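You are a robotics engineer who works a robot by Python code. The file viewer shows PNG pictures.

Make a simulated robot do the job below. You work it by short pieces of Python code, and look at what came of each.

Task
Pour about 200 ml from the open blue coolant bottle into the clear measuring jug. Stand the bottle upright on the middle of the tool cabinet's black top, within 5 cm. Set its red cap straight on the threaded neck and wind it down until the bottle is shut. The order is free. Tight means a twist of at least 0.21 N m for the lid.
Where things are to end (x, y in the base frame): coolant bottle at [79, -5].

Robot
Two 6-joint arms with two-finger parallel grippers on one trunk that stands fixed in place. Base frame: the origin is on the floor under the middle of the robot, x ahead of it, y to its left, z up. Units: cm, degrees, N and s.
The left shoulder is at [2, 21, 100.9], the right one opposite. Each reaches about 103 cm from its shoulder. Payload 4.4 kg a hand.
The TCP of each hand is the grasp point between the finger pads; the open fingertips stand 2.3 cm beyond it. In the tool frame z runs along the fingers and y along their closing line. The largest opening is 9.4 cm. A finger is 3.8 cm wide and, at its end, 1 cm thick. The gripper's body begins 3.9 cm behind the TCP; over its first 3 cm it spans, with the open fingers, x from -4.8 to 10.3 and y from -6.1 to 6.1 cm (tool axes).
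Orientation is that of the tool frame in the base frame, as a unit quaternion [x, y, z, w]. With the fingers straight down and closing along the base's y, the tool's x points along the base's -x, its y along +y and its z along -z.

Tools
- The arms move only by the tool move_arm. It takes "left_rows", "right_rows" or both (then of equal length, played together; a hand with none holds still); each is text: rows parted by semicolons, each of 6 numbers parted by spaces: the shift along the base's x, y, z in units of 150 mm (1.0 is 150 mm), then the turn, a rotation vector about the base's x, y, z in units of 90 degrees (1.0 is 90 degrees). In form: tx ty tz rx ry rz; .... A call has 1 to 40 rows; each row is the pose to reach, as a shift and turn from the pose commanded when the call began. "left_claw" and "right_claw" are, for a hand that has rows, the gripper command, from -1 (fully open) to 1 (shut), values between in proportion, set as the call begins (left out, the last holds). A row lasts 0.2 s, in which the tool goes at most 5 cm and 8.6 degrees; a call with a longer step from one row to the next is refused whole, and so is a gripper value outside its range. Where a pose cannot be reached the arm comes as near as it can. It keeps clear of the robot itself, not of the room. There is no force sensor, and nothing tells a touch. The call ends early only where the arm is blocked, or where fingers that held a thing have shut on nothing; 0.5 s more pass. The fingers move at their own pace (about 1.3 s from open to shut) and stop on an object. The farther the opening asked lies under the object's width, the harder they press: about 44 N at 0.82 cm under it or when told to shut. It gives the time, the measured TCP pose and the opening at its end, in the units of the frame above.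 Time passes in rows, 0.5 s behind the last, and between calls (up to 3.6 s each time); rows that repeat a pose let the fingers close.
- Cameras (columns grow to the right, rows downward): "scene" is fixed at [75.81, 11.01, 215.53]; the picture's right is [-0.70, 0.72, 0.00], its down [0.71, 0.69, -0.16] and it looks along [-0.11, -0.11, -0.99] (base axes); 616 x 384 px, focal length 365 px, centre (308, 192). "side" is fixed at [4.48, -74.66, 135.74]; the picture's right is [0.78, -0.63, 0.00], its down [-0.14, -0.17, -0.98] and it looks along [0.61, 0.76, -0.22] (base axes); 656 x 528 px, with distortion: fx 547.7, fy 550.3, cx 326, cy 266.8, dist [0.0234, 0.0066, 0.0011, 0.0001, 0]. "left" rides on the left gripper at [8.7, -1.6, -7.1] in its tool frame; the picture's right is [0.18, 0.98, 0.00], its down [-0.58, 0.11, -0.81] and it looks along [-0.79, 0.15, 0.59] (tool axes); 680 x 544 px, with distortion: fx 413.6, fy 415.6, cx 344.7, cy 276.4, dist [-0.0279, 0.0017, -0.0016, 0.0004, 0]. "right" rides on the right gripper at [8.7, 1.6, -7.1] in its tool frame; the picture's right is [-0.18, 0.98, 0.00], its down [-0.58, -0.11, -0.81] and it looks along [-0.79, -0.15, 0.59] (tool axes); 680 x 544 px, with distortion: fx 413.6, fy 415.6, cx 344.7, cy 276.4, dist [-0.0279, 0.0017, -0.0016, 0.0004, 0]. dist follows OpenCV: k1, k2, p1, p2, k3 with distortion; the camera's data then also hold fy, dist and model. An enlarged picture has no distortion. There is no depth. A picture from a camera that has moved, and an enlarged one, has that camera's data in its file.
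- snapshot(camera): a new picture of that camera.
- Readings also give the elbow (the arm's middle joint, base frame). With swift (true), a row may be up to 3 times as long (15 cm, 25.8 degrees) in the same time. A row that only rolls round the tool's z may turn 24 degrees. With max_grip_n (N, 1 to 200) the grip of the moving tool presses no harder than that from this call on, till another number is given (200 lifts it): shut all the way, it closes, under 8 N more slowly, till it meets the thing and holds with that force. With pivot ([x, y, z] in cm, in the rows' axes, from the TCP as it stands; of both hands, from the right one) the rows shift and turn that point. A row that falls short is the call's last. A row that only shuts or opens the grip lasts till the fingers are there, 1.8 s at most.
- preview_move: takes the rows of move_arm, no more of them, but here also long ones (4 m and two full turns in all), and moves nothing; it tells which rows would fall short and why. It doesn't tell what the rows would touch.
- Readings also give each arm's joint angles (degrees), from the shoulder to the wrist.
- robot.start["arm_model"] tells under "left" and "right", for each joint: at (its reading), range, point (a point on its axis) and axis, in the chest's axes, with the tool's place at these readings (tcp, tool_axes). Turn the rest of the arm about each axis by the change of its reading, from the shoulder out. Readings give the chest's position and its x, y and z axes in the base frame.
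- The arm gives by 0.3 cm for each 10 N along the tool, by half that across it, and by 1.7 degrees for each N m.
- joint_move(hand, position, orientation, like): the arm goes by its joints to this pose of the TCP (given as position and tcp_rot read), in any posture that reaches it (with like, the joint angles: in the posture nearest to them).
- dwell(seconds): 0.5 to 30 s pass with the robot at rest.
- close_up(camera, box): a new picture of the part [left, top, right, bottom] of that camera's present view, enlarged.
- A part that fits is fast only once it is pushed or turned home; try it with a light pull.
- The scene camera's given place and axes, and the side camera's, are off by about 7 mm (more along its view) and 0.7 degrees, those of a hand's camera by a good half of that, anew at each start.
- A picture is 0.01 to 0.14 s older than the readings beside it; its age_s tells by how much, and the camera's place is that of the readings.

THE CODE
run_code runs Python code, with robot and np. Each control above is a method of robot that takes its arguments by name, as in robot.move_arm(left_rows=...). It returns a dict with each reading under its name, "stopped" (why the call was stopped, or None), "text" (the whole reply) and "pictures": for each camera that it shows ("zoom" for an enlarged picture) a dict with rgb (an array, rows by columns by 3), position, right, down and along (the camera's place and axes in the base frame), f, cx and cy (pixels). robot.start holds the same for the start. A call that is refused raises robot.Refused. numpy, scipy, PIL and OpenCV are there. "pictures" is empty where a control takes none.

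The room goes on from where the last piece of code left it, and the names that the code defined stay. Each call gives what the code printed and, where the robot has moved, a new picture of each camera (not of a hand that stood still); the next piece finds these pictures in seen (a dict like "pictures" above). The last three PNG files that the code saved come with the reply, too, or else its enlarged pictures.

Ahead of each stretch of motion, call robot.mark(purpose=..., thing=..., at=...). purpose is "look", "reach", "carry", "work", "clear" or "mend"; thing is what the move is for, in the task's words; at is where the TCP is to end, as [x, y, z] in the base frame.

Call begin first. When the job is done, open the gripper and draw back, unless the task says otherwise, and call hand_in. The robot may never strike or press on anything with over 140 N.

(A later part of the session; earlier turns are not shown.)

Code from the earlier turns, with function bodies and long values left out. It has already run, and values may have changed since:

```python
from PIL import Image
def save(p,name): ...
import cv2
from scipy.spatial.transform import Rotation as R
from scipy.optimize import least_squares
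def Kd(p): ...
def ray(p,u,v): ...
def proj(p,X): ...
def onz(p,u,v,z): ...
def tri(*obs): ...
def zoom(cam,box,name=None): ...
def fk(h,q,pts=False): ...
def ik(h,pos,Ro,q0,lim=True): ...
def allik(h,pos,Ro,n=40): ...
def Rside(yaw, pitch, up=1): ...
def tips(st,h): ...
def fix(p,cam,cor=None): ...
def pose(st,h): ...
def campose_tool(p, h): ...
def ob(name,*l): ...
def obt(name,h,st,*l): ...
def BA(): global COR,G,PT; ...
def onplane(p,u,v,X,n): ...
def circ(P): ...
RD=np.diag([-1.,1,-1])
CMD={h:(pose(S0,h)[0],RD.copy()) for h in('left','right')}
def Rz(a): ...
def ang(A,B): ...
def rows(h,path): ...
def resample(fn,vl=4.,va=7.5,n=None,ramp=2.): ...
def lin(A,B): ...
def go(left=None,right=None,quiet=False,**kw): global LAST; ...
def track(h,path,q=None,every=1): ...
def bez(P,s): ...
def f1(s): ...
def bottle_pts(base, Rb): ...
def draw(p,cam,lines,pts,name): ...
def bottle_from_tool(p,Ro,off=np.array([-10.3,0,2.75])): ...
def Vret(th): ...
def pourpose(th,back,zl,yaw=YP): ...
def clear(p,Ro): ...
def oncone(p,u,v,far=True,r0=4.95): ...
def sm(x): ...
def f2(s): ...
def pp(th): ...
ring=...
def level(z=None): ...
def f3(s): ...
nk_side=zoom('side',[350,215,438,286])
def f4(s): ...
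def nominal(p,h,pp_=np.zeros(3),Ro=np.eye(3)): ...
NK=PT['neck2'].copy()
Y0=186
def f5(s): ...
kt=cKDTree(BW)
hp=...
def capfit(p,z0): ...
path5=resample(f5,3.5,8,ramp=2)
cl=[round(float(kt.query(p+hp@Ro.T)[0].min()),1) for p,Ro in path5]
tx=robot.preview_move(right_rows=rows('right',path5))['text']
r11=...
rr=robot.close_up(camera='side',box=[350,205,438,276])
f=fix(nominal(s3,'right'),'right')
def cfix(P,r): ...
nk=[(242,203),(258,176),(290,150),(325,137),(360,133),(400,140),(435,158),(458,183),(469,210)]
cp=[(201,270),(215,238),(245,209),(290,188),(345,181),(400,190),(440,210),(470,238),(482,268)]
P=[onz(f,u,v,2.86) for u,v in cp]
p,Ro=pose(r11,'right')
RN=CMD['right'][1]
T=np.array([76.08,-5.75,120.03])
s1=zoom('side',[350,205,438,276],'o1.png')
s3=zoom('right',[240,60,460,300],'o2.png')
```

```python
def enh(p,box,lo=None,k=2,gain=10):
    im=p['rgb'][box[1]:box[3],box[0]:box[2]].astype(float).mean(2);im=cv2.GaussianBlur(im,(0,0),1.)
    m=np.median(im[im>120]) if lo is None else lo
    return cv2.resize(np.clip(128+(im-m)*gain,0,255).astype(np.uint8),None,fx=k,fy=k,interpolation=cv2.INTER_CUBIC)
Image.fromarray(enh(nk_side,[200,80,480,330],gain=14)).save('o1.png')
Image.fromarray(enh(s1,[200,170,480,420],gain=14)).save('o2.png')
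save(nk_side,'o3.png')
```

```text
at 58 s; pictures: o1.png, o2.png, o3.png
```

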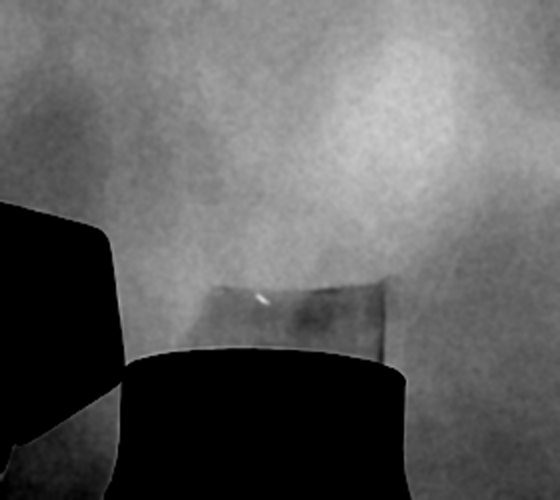

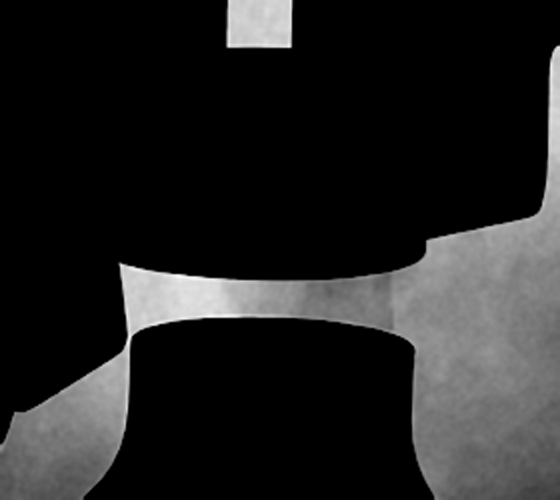

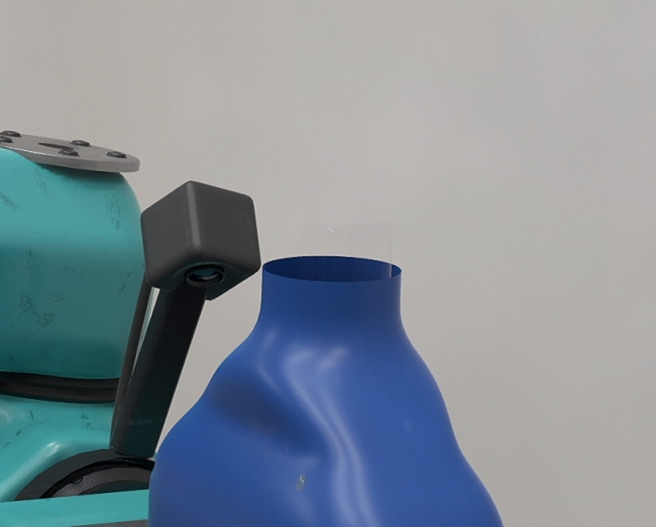

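```python
robot.mark(purpose='mend',thing='red cap',at=[75.95,-5.73,121.3])
T=np.array([75.95,-5.73,121.3])
r13=go(right=[(np.array([76.0,-5.72,120.9]),RN),(T,RN)])
s1=zoom('side',[350,205,438,276],'o1.png');s3=zoom('right',[240,60,460,300],'o2.png')
def sidemeas(s):
    im=s['rgb'].astype(float);red=(im[...,0]-im[...,1]>25)&(im[...,0]>1.5*im[...,1]);bl_=(im[...,2]-im[...,0]>18)
    vs=np.where(red[:,280:330].mean(1)>.5)[0];vb=vs.max()
    u=np.where(red[vb-16:vb-8].any(0))[0];w=np.where(bl_[358:366,230:440].mean(0)>.5)[0]+230
    return dict(cap_bottom=int(vb),cap_top=int(vs.min()),cap=(int(u.min()),int(u.max()),(u.min()+u.max())/2),neck=(int(w.min()),int(w.max()),(w.min()+w.max())/2))
print(sidemeas(s1))
```

```text
right t 59.1 [ 75.99  -5.62 121.23] err [ 0.04  0.11 -0.07] [0.11 0.01 0.07] w 3.83 [-25.2, 60.7, 0.0, 21.5, -18.7, 105.7, -164.8]
{'cap_bottom': 297, 'cap_top': 199, 'cap': (254, 409, np.float64(331.5)), 'neck': (261, 399, np.float64(330.0))}
at 59 s; pictures: scene, left, side, o1.png, o2.png
```

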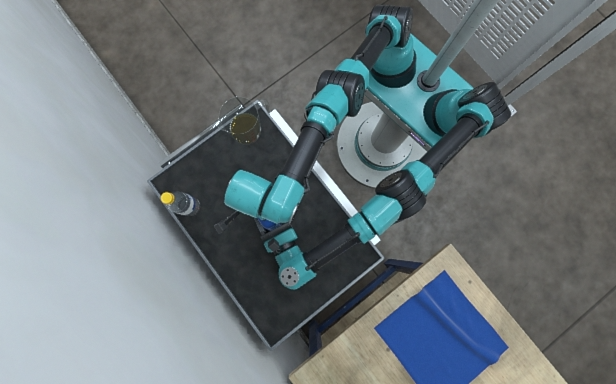

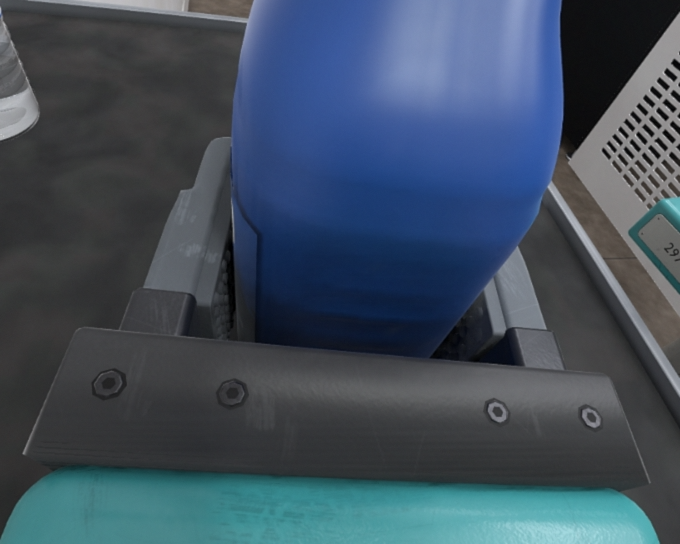

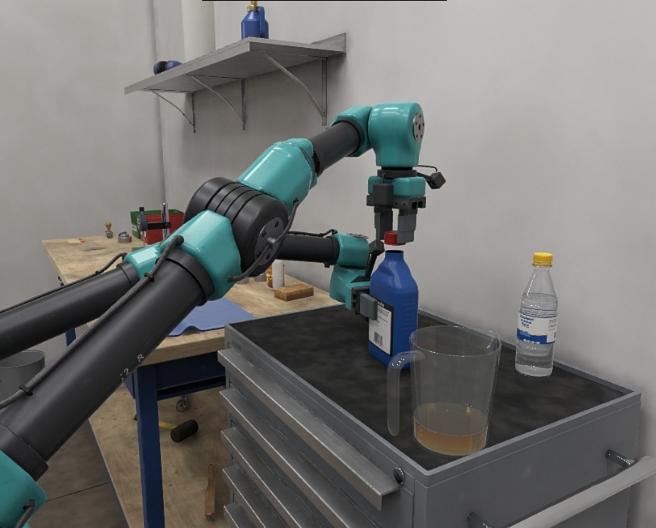

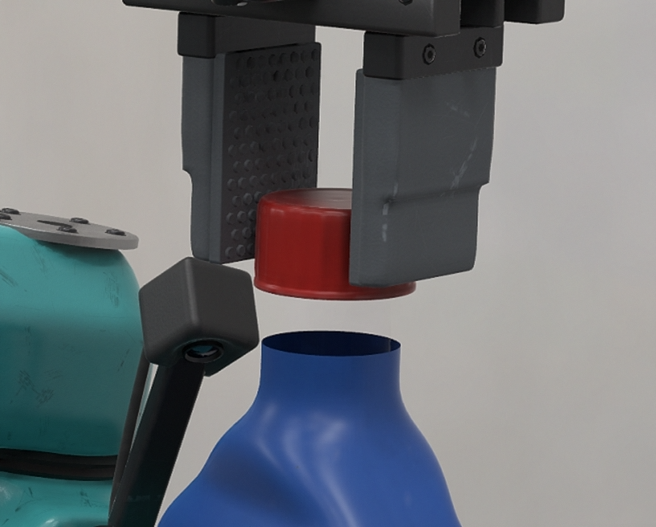

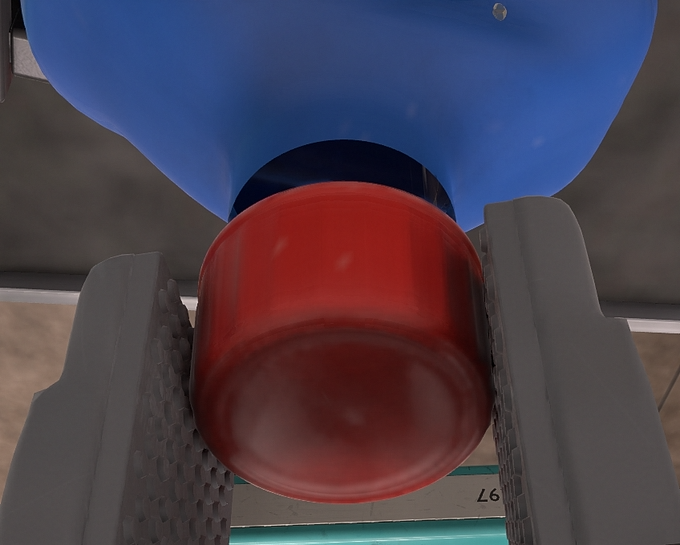

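```python
def neckfit(s3,zs):
    f=fix(nominal(s3,'right'),'right');im=cv2.GaussianBlur(s3['rgb'].astype(float),(0,0),1)[...,2];pts=[]
    for u in range(250,440,10):
        g=-np.gradient(im[120:200,u]);v=120+int(np.argmax(g));pts.append((u,v))
    for z in zs: P=[onz(f,u,v,z) for u,v in pts];print(z,circ(P),cfix(P,1.69))
neckfit(s3,[4.14,4.24,4.34])
```

```text
4.14 (array([ 0.03, -0.  ]), np.float64(1.68)) (array([ 0.02, -0.  ]), np.float64(0.01))
4.24 (array([-0.05, -0.01]), np.float64(1.69)) (array([-0.05, -0.01]), np.float64(0.01))
4.34 (array([-0.13, -0.03]), np.float64(1.71)) (array([-0.11, -0.02]), np.float64(0.01))
at 59 s; pictures: none, as the robot has not moved
```

```python
robot.mark(purpose='carry',thing='red cap',at=[75.9,-5.7,120.3])
T=np.array([75.89,-5.74,120.75])
r14=go(right=[(np.array([75.89,-5.74,121.2]),RN),(np.array([75.89,-5.74,121.0]),RN),(T,RN)])
s1=zoom('side',[350,205,438,276],'o1.png');s3=zoom('right',[240,60,460,300],'o2.png');print(sidemeas(s1))
```

```text
right t 59.9 [ 75.87  -5.64 120.87] err [-0.02  0.1   0.12] [ 0.12 -0.11 -0.04] w 3.83 [-25.1, 58.3, 0.0, 27.6, -18.5, 102.2, -163.5]
{'cap_bottom': 318, 'cap_top': 220, 'cap': (250, 405, np.float64(327.5)), 'neck': (262, 399, np.float64(330.5))}
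at 60 s; pictures: scene, right, left, side, o1.png, o2.png
```

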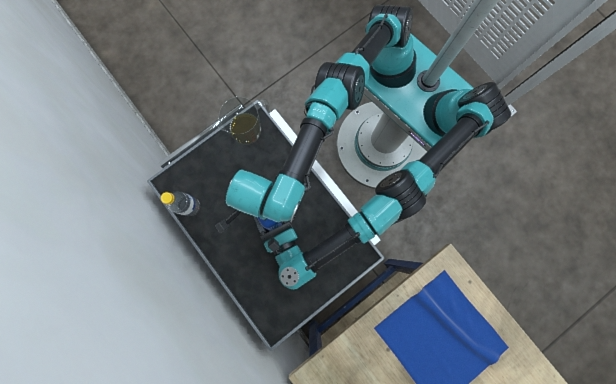

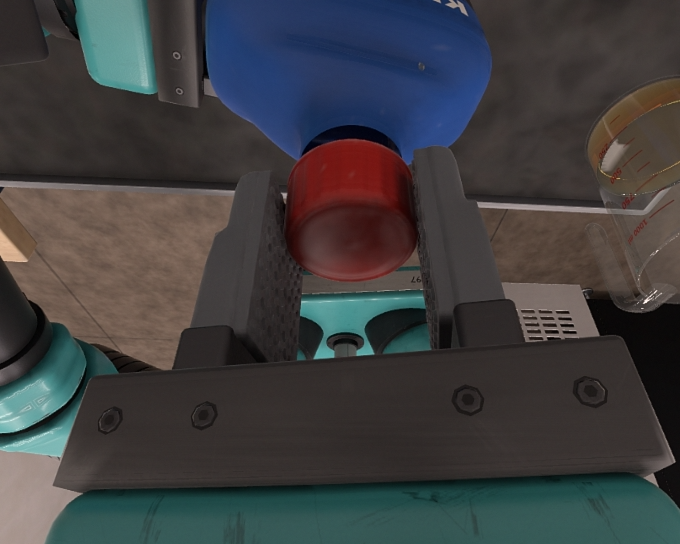

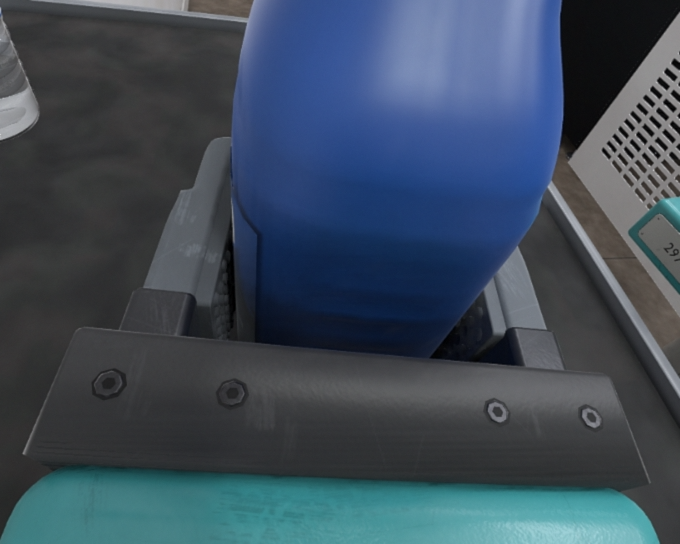

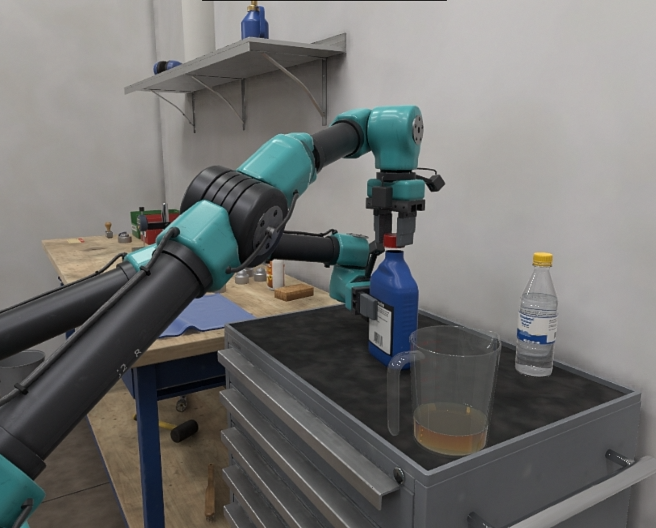

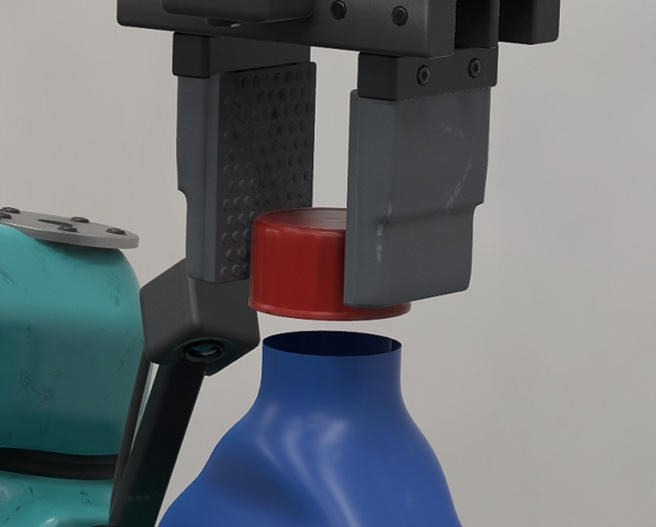

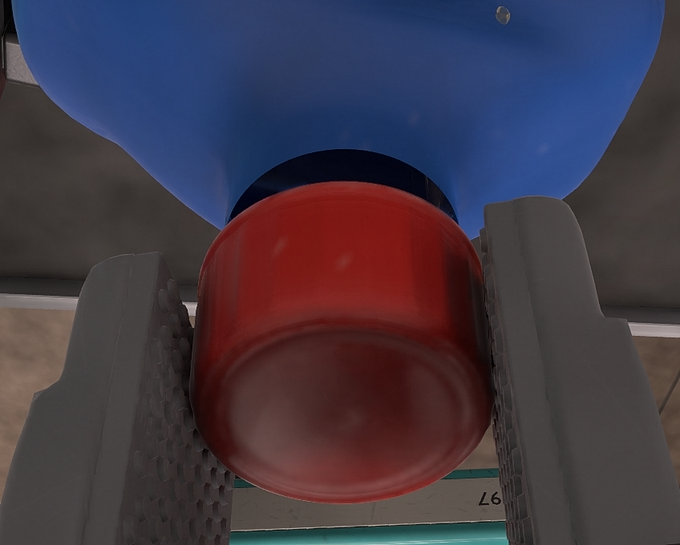

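```python
z0,v0=120.75,318
for zc_ in(120.2,119.75,119.35):
    T=np.array([75.92,-5.75,zc_]);r15=go(right=[((CMD['right'][0]+T)/2,RN),(T,RN)])
    s1=zoom('side',[350,205,438,276],'o1.png');m=sidemeas(s1);lag=(z0-zc_)-(m['cap_bottom']-v0)/40.3;print(m,round(lag,2))
    if lag>.12: break
s3=zoom('right',[240,60,460,300],'o2.png')
```

```text
right t 60.7 [ 75.88  -5.63 120.19] err [-0.04  0.12 -0.01] [ 0.11  0.01 -0.04] w 3.83 [-25.0, 57.6, 0.0, 29.7, -18.4, 100.8, -163.2]
{'cap_bottom': 343, 'cap_top': 243, 'cap': (252, 406, np.float64(329.0)), 'neck': (262, 399, np.float64(330.5))} -0.07
right t 61.5 [ 75.95  -5.69 119.87] err [0.03 0.06 0.12] [ 0.11  0.01 -0.04] w 3.83 [-24.9, 57.0, 0.0, 31.7, -18.3, 99.5, -162.9]
{'cap_bottom': 358, 'cap_top': 260, 'cap': (248, 401, np.float64(324.5)), 'neck': (262, 398, np.float64(330.0))} 0.01
right t 62.2 [ 75.94  -5.7  119.55] err [0.02 0.05 0.2 ] [ 0.13 -0.22 -0.04] w 3.83 [-24.8, 56.6, 0.0, 32.8, -18.3, 98.6, -162.7]
Traceback (most recent call last):
  File "code38", line 5, in <module>
    s1=zoom('side',[350,205,438,276],'o1.png');m=sidemeas(s1);lag=(z0-zc_)-(m['cap_bottom']-v0)/40.3;print(m,round(lag,2))
                                                 ~~~~~~~~^^^^
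  File "code35", line 10, in sidemeas
    return dict(cap_bottom=int(vb),cap_top=int(vs.min()),cap=(int(u.min()),int(u.max()),(u.min()+u.max())/2),neck=(int(w.min()),int(w.max()),(w.min()+w.max())/2))
                                                                                                                       ~~~~~^^
ValueError: zero-size array to reduction operation minimum which has no identity
at 62 s; pictures: scene, right, left, side, o1.png
```

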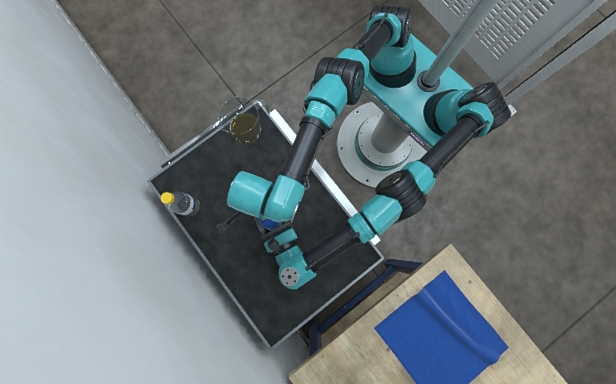

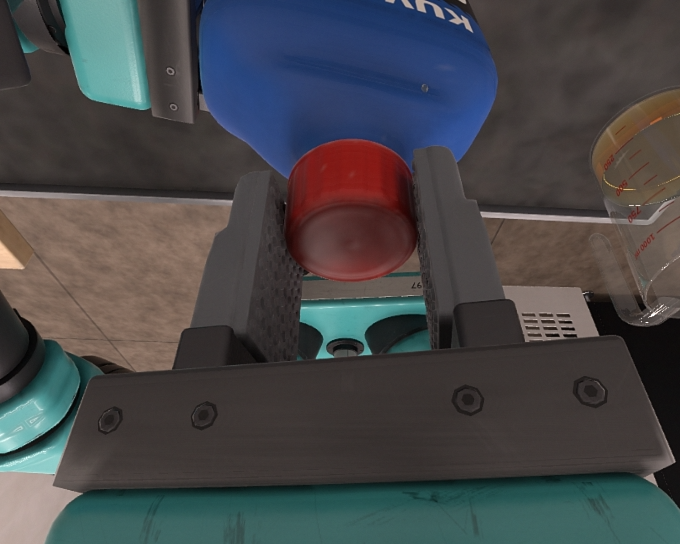

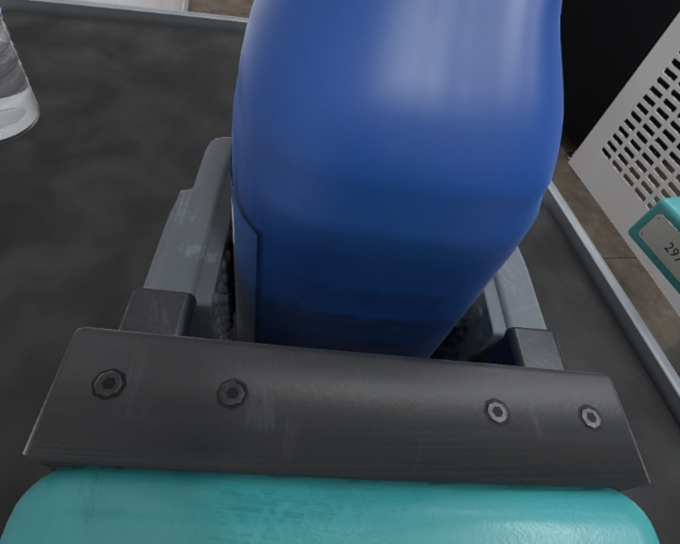

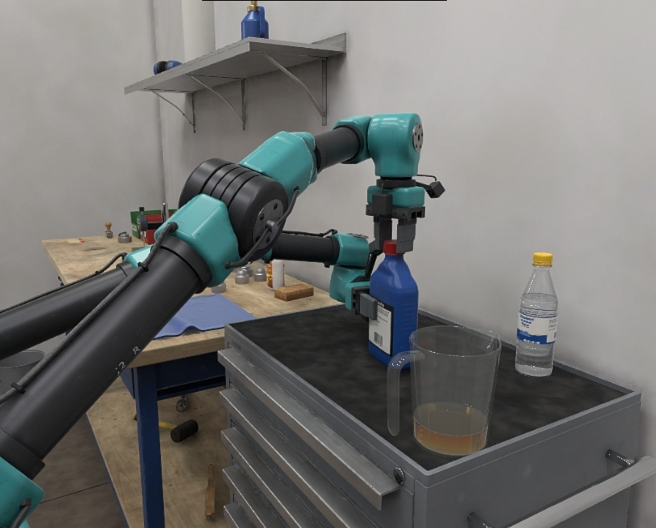

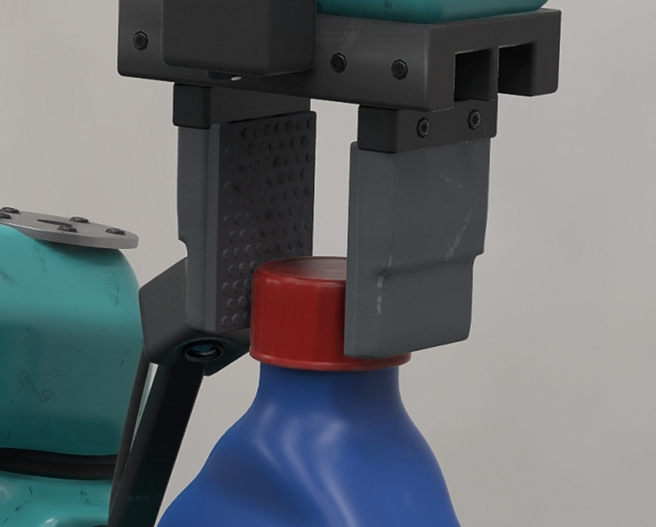

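```python
def capv(s):
    im=s['rgb'].astype(float);red=(im[...,0]-im[...,1]>25)&(im[...,0]>1.5*im[...,1]);vs=np.where(red[:,240:420].sum(1)>22)[0];return int(vs.max())
ref=zoom('right',[270,125,430,290],'o3.png');print('before',capv(s1))
robot.mark(purpose='work',thing='red cap',at=[75.9,-5.7,119.2])
YAW=Y0
def turn(deg,dz,step=12,**kw):
    global YAW
    n=int(np.ceil(abs(deg)/step));p=CMD['right'][0]
    pa=[(p+[0,0,dz*(i+1)/n],Rz(YAW-deg*(i+1)/n)@RD) for i in range(n)]
    try: r=go(right=pa,**kw)
    except robot.Refused as ex:
        print('refused',ex)
        if step<=8.5: raise
        return turn(deg,dz,8.4,**kw)
    YAW-=deg;print('left',r['left_position'],R.from_matrix(pose(r,'left')[1]@CMD['left'][1].T).as_rotvec(degrees=True).round(2));return r
r16=turn(140,-.25)
s1=zoom('side',[350,205,438,276],'o1.png');s4=zoom('right',[270,125,430,290],'o2.png');print(capv(s1))
```

```text
before 370
right t 65.0 [ 75.95  -5.66 119.38] err [0.03 0.09 0.28] [ 0.03 -0.36  0.31] w 3.83 [-24.8, 56.5, 0.0, 33.4, -18.5, 98.0, -22.8]
left [76.77, -3.11, 106.14] [ 0.09 -0.54 -0.24]
377
at 65 s; pictures: scene, right, left, side, o3.png, o1.png, o2.png
```

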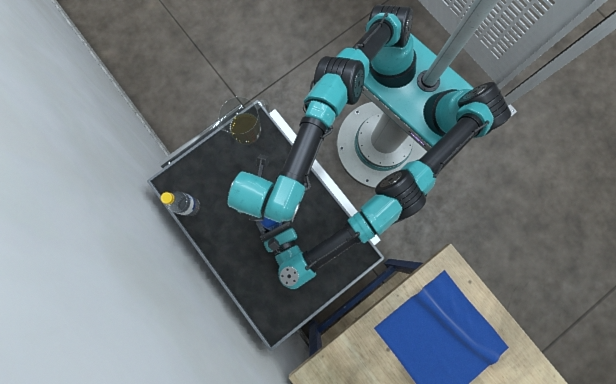

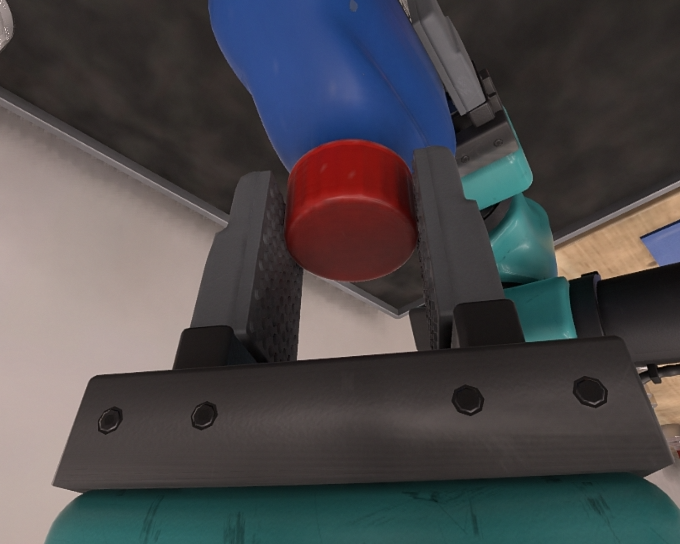

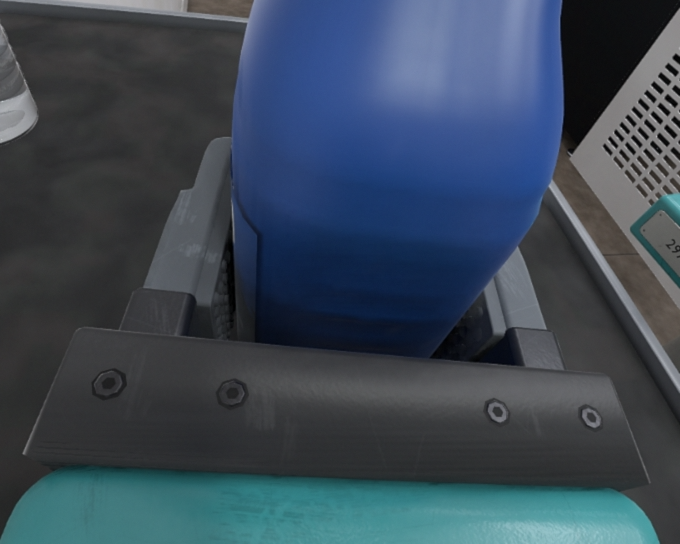

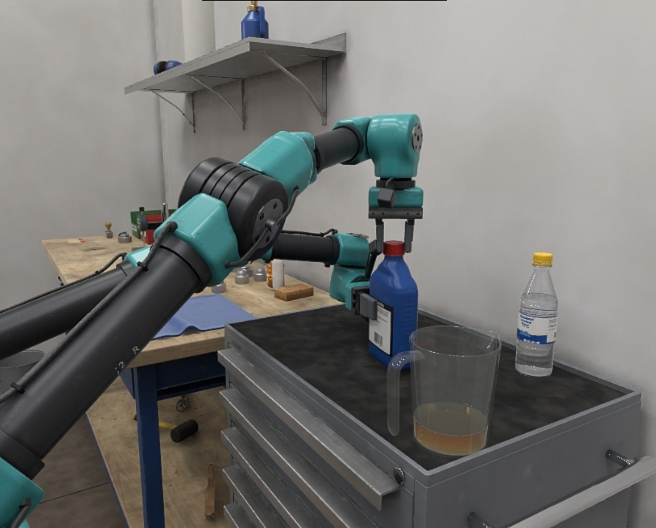

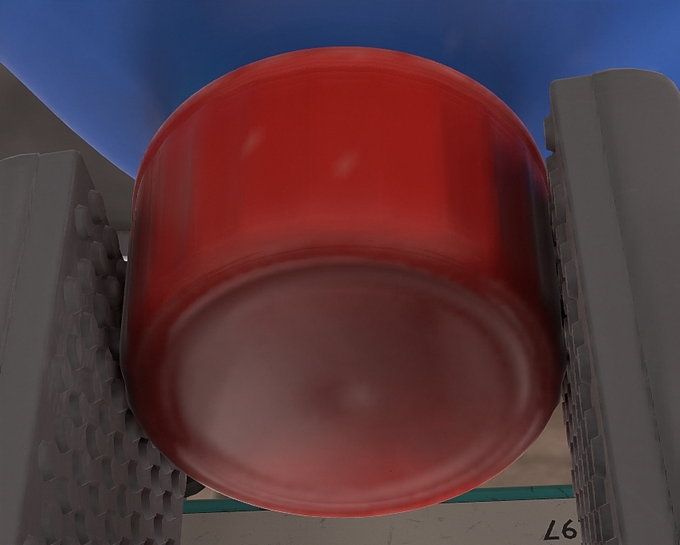

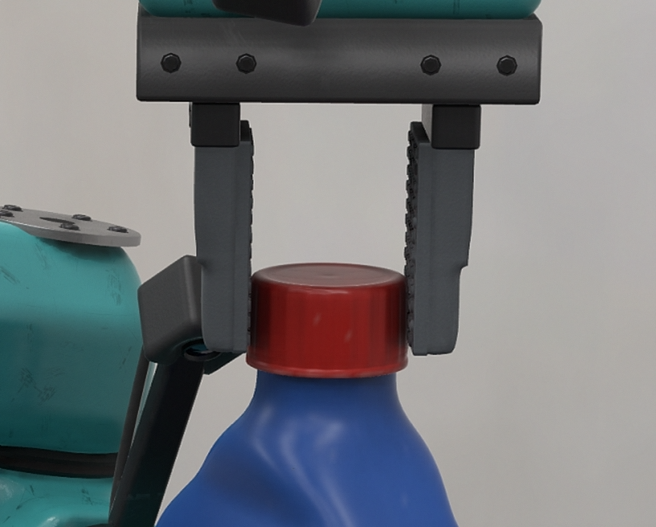

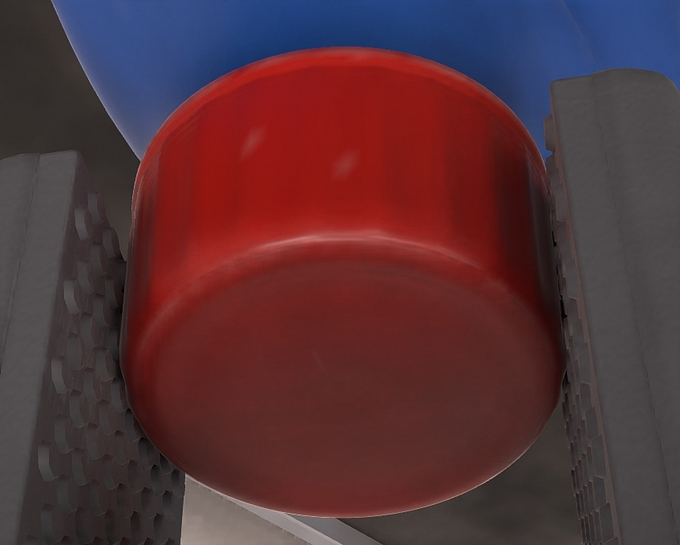

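```python
def hp_(p):
    g=p['rgb'][...,1].astype(np.float32);return cv2.GaussianBlur(g,(0,0),2)-cv2.GaussianBlur(g,(0,0),12)
tpl=hp_(s4)[120:190,230:370]
def slip(p):
    m=cv2.matchTemplate(hp_(p)[100:215,150:540],tpl,cv2.TM_CCOEFF_NORMED);_,c,_,l=cv2.minMaxLoc(m);return l[0]+150-230,l[1]+100-120,round(c,2)
for dg in(110,30,25,22):
    r17=turn(dg,-.4*dg/360)
    s4b=zoom('right',[270,125,430,290],'o2.png');sl=slip(s4b);ez=R.from_matrix(pose(r17,'right')[1]@CMD['right'][1].T).as_rotvec(degrees=True)[2]
    print('turned',Y0-YAW,'slip',sl,'yaw lag',round(ez,2))
    if r17['stopped'] or abs(sl[0])>12 or sl[2]<.5 or ez>1.0: break
s1=zoom('side',[350,205,438,276],'o1.png');print(capv(s1))
```

```text
right t 67.4 [ 75.98  -5.73 119.35] err [0.06 0.02 0.37] [ 0.36 -0.5   0.15] w 3.83 [-24.7, 56.1, 0.0, 34.2, -18.3, 97.3, 87.4]
left [76.99, -3.03, 106.1] [-0.23 -0.37 -0.24]
turned 250 slip (1, 0, 0.98) yaw lag 0.15
right t 68.5 [ 75.87  -5.57 119.28] err [-0.05  0.18  0.34] [-0.09 -0.24  1.41] w 3.87 [-24.8, 56.2, 0.0, 34.3, -18.5, 97.7, 116.2]
left [76.78, -2.99, 106.12] [ 0.    0.   -1.34]
turned 280 slip (-22, 22, 0.72) yaw lag 1.41
383
at 69 s; pictures: scene, right, left, side, o2.png, o1.png
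```

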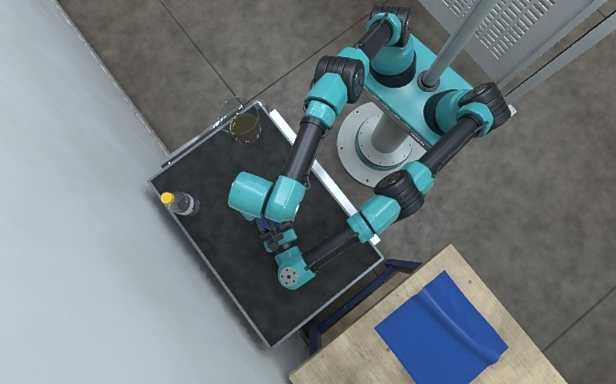

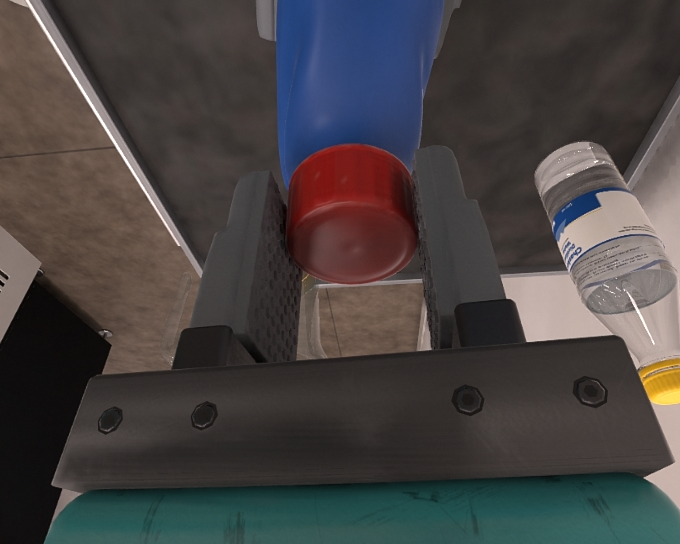

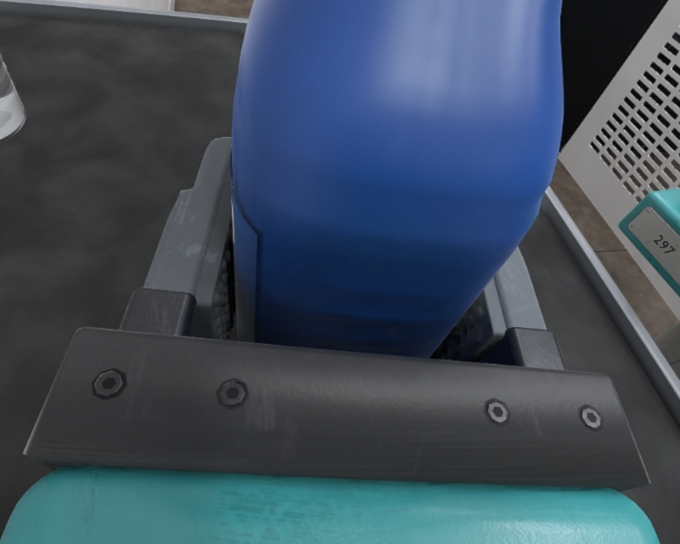

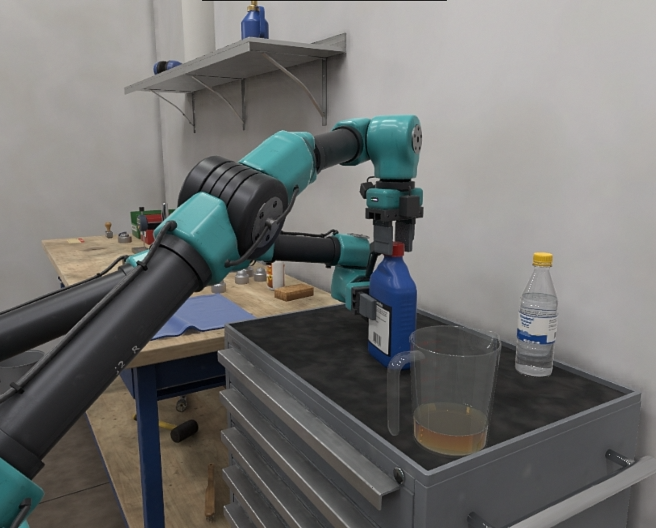

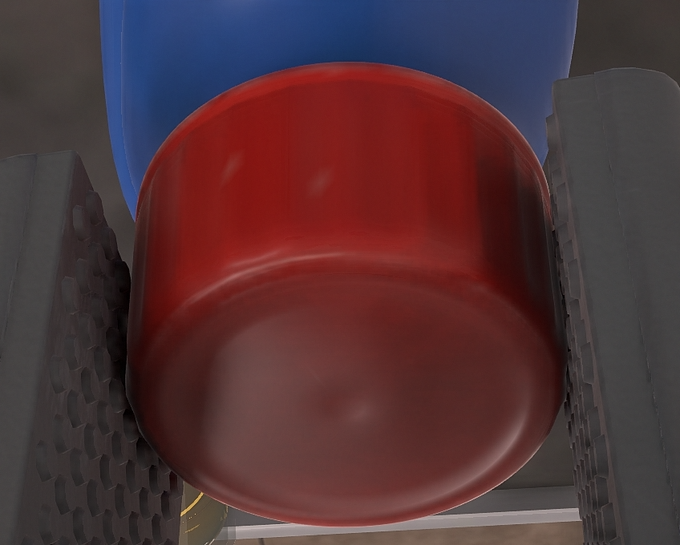

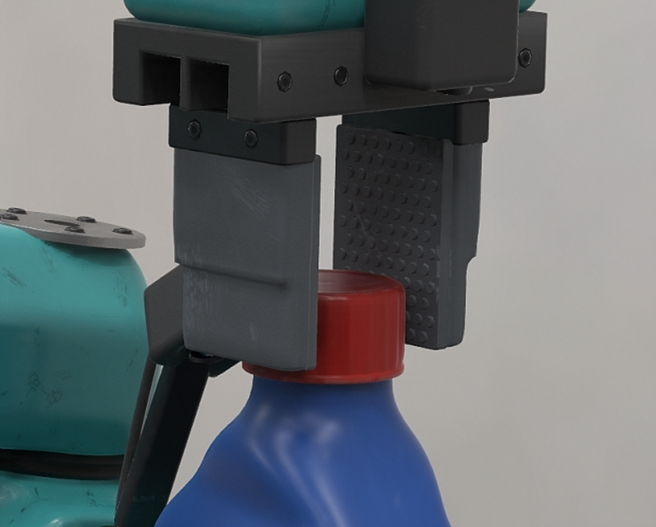

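```python
YAW+=1.0
T=CMD['right'][0].copy();T[2]=119.6
r18=go(right=[((CMD['right'][0]+T)/2,Rz(YAW)@RD),(T,Rz(YAW)@RD)]);print(r18['left_position'])
s1=zoom('side',[350,205,438,276],'o1.png');print(capv(s1))
```

```text
right t 69.2 [ 75.99  -5.58 119.39] err [ 0.07  0.17 -0.21] [-0.25 -0.07  1.06] w 3.87 [-24.9, 56.7, 0.0, 33.1, -18.6, 98.4, 115.4]
[76.9, -3.0, 106.15]
377
at 69 s; pictures: scene, left, side, o1.png
```

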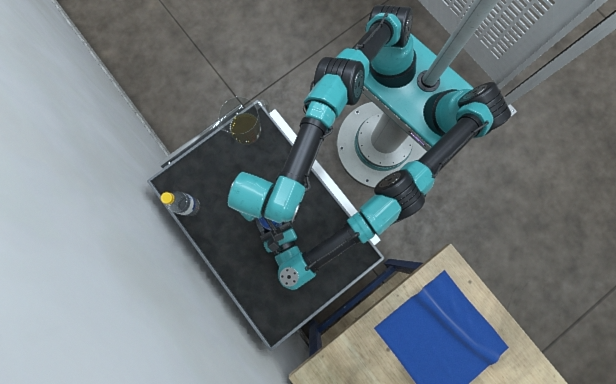

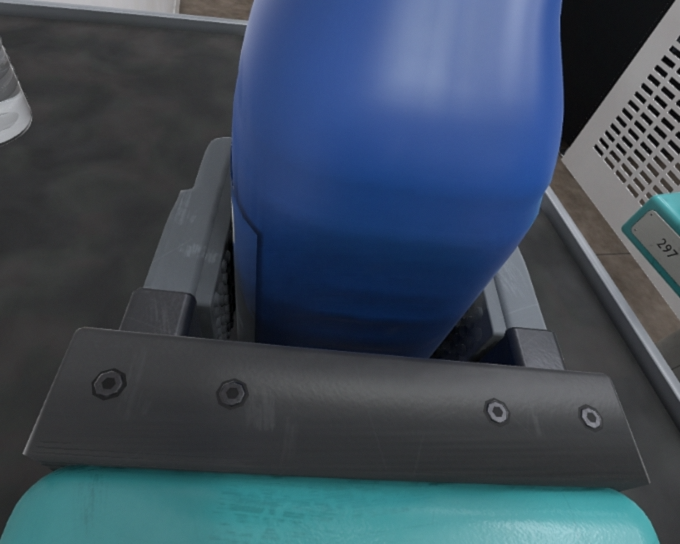

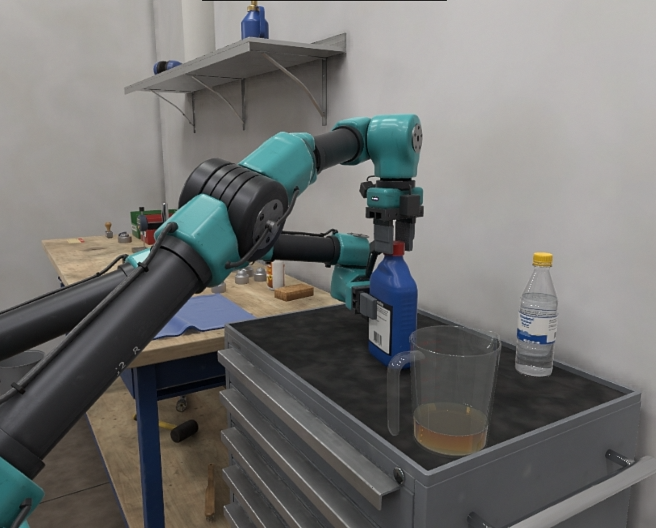

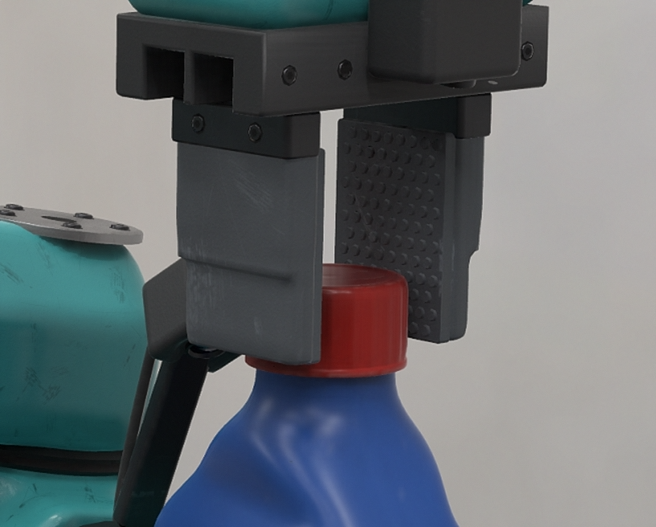

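```python
A=CMD['right'];B=CMD['left']
pr=resample(lambda s:(bez([A[0],A[0]+[-1.0,-2.6,3.4],A[0]+[-3.5,-5.5,5.5],A[0]+[-10,-10,10]],s),A[1]),3,7)
zl_=B[1][:,2]
pl_=resample(lambda s:(bez([B[0],B[0]-6*zl_,B[0]-9*zl_+[0,0,.5],B[0]-12*zl_+[-1.5,0,2.5]],s),B[1]),2.5,7)
tx=[robot.preview_move(right_rows=rows('right',pr))['text'],robot.preview_move(left_rows=rows('left',pl_))['text']];print(tx)
print([(B[1].T@(p-B[0])).round(1).tolist() for p,_ in pl_]);print([(p-A[0]).round(1).tolist() for p,_ in pr])
if all(t.startswith('every') for t in tx):
    robot.mark(purpose='clear',thing='red cap',at=pr[-1][0].round(1).tolist())
    go(right=[A],right_claw=-1)
    go(right=pr)
    robot.mark(purpose='clear',thing='coolant bottle',at=pl_[-1][0].round(1).tolist())
    go(left=[B],left_claw=-1)
    r19=go(left=pl_)
    f1_=zoom('side',[330,225,570,470],'o1.png');f2_=zoom('scene',[140,85,400,355],'o2.png');f3_=zoom('side',[350,215,438,286],'o3.png')
```

```text
['every row is in reach', 'every row is in reach']
[[0.0, 0.0, -0.6], [0.0, 0.0, -2.4], [0.2, 0.0, -4.9], [0.5, 0.2, -7.3], [1.3, 0.6, -9.6], [2.2, 1.2, -11.1], [2.5, 1.4, -11.5]]
[[-0.2, -0.4, 0.6], [-0.9, -1.8, 2.1], [-2.3, -3.6, 3.9], [-4.0, -5.3, 5.6], [-5.9, -7.0, 7.1], [-7.9, -8.5, 8.5], [-9.5, -9.6, 9.6], [-10.0, -10.0, 10.0]]
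right t 70.2 [ 75.85  -5.82 119.67] err [-0.07 -0.07  0.07] [ 0.08 -0.08 -0.08] w 9.38 [-24.8, 56.9, 0.0, 32.1, -18.3, 99.2, 116.2]
right t 72.1 [ 65.68 -15.69 129.68] err [-0.24  0.06  0.08] [ 0.08 -0.08 -0.08] w 9.38 [-24.0, 33.8, 0.0, 57.7, -18.3, 96.4, 116.3]
left t 72.9 [ 76.88  -3.16 106.18] err [ 0.01 -0.12  0.25] [ 0.05 -0.07  0.23] w 9.37 [-7.9, 69.1, 0.0, 33.4, 68.8, 96.1, 80.9]
left t 74.8 [ 79.14   8.48 108.6 ] err [0.07 0.1  0.17] [ 0.11 -0.02  0.17] w 9.37 [-0.6, 71.0, 0.0, 19.0, 69.9, 107.3, 90.2]
at 75 s; pictures: scene, right, left, side, o1.png, o2.png, o3.png
```

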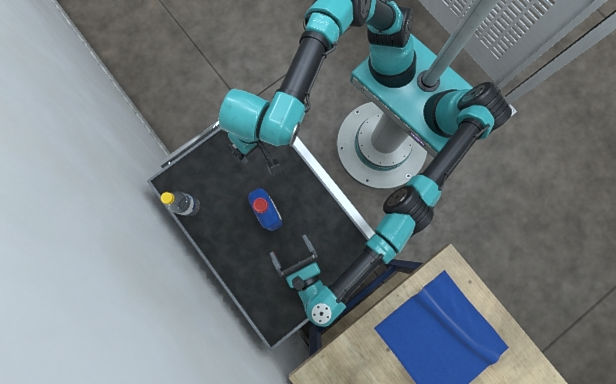

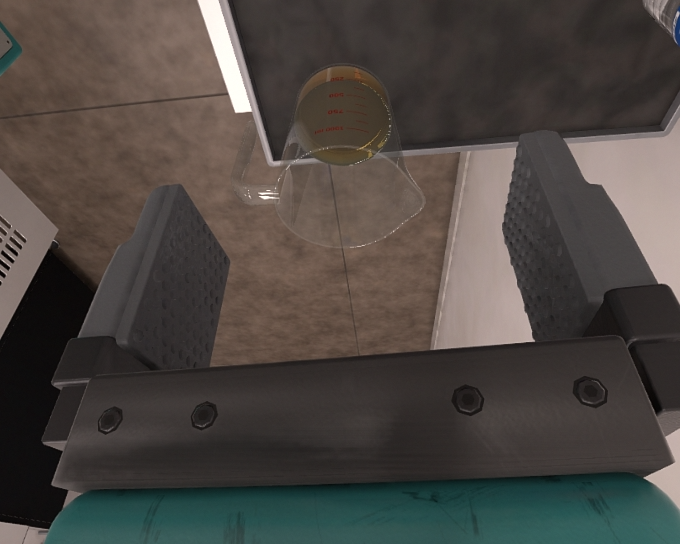

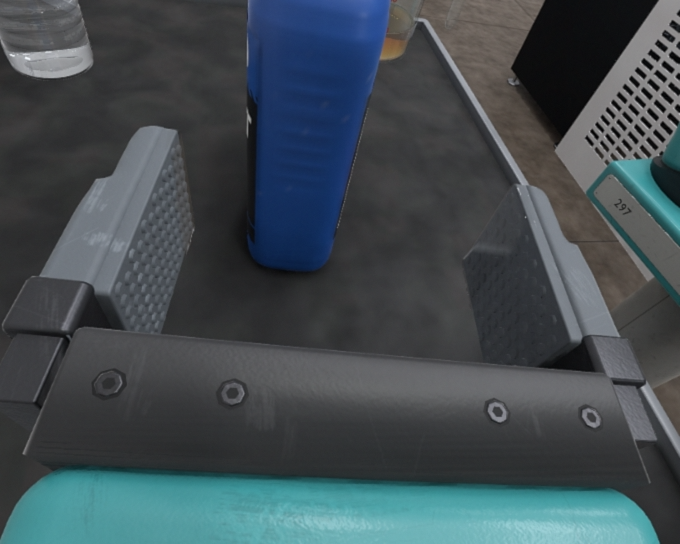

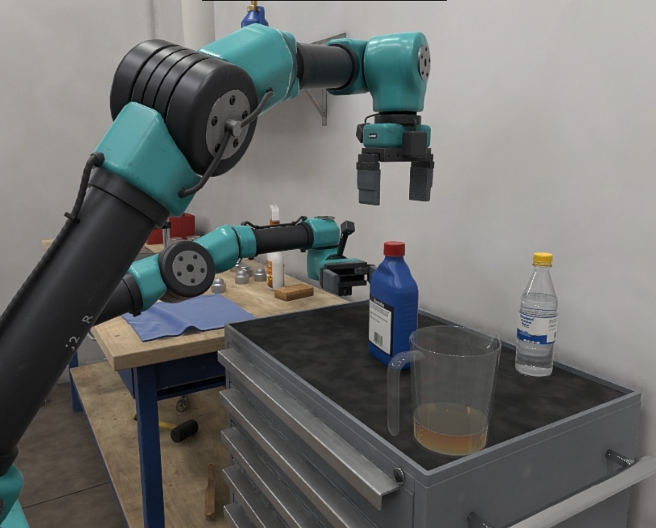

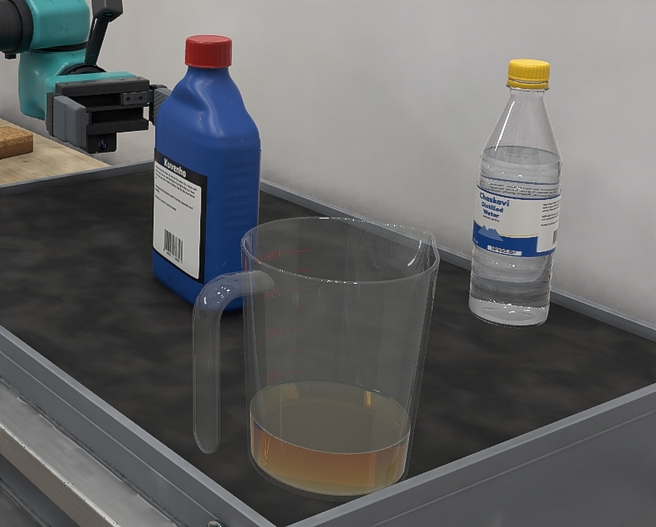

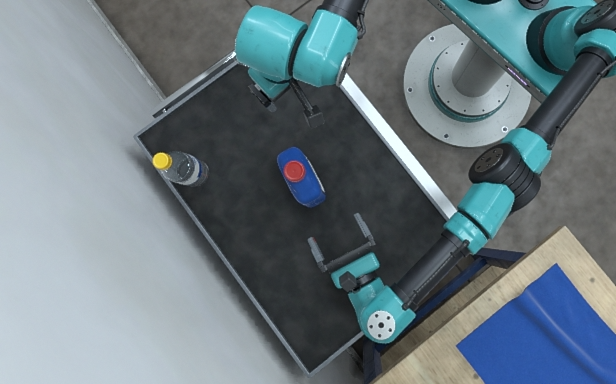

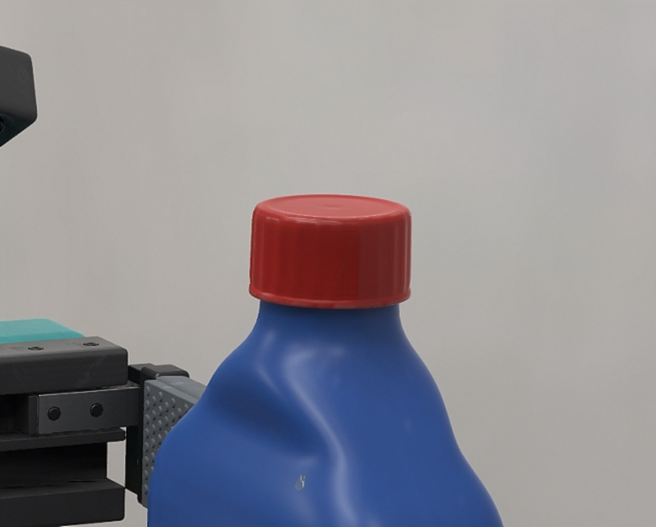

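```python
X,e_=tri((fix(f3_,'side'),332,207),(fix(f2_,'scene'),294,171));print(X,e_,'off target',np.linalg.norm(X[:2]-[79,-5]).round(2))
ml,v,z,y=level();save(z,'o1.png');print(ml,v)
zoom('side',[230,290,560,490],'o2.png');zoom('left',[130,100,600,400],'o3.png')
```

```text
[ 76.17  -5.58 118.46] [0.03, 0.03] off target 2.89
166.05839416058393 129
at 75 s; pictures: o1.png, o2.png, o3.png
```

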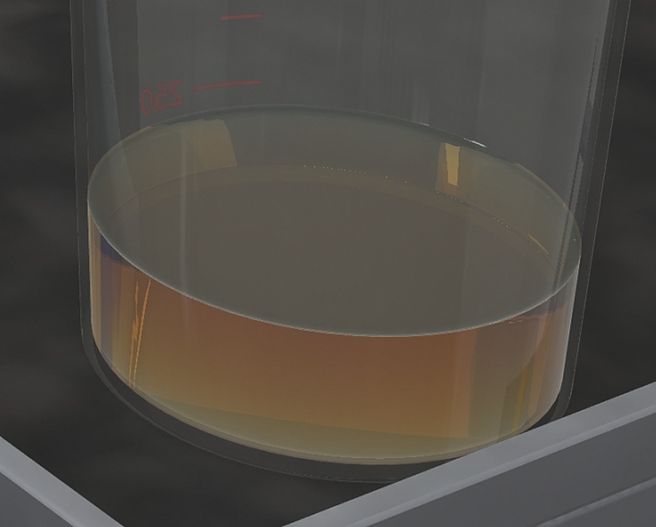

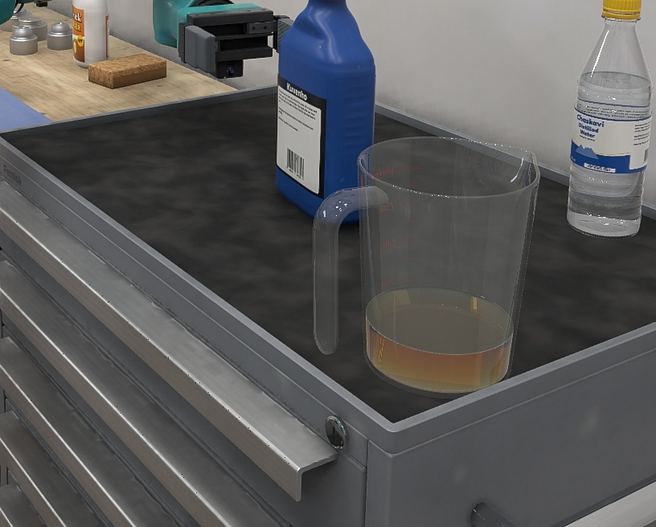

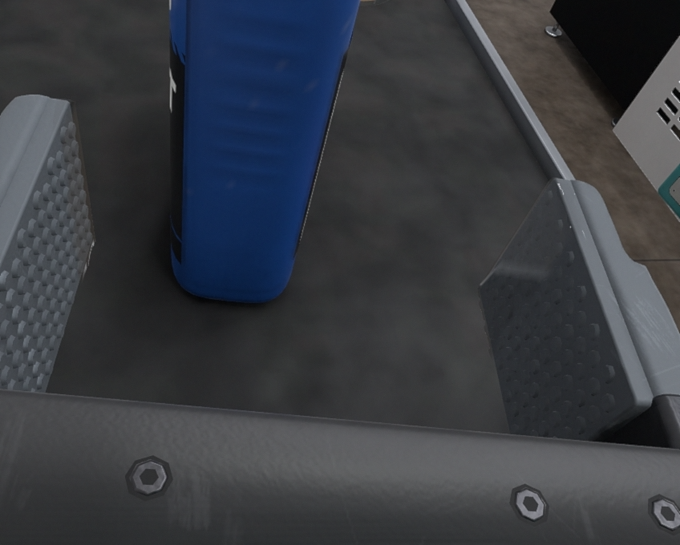

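Request:
hand_in()

```text
Handed in.
```

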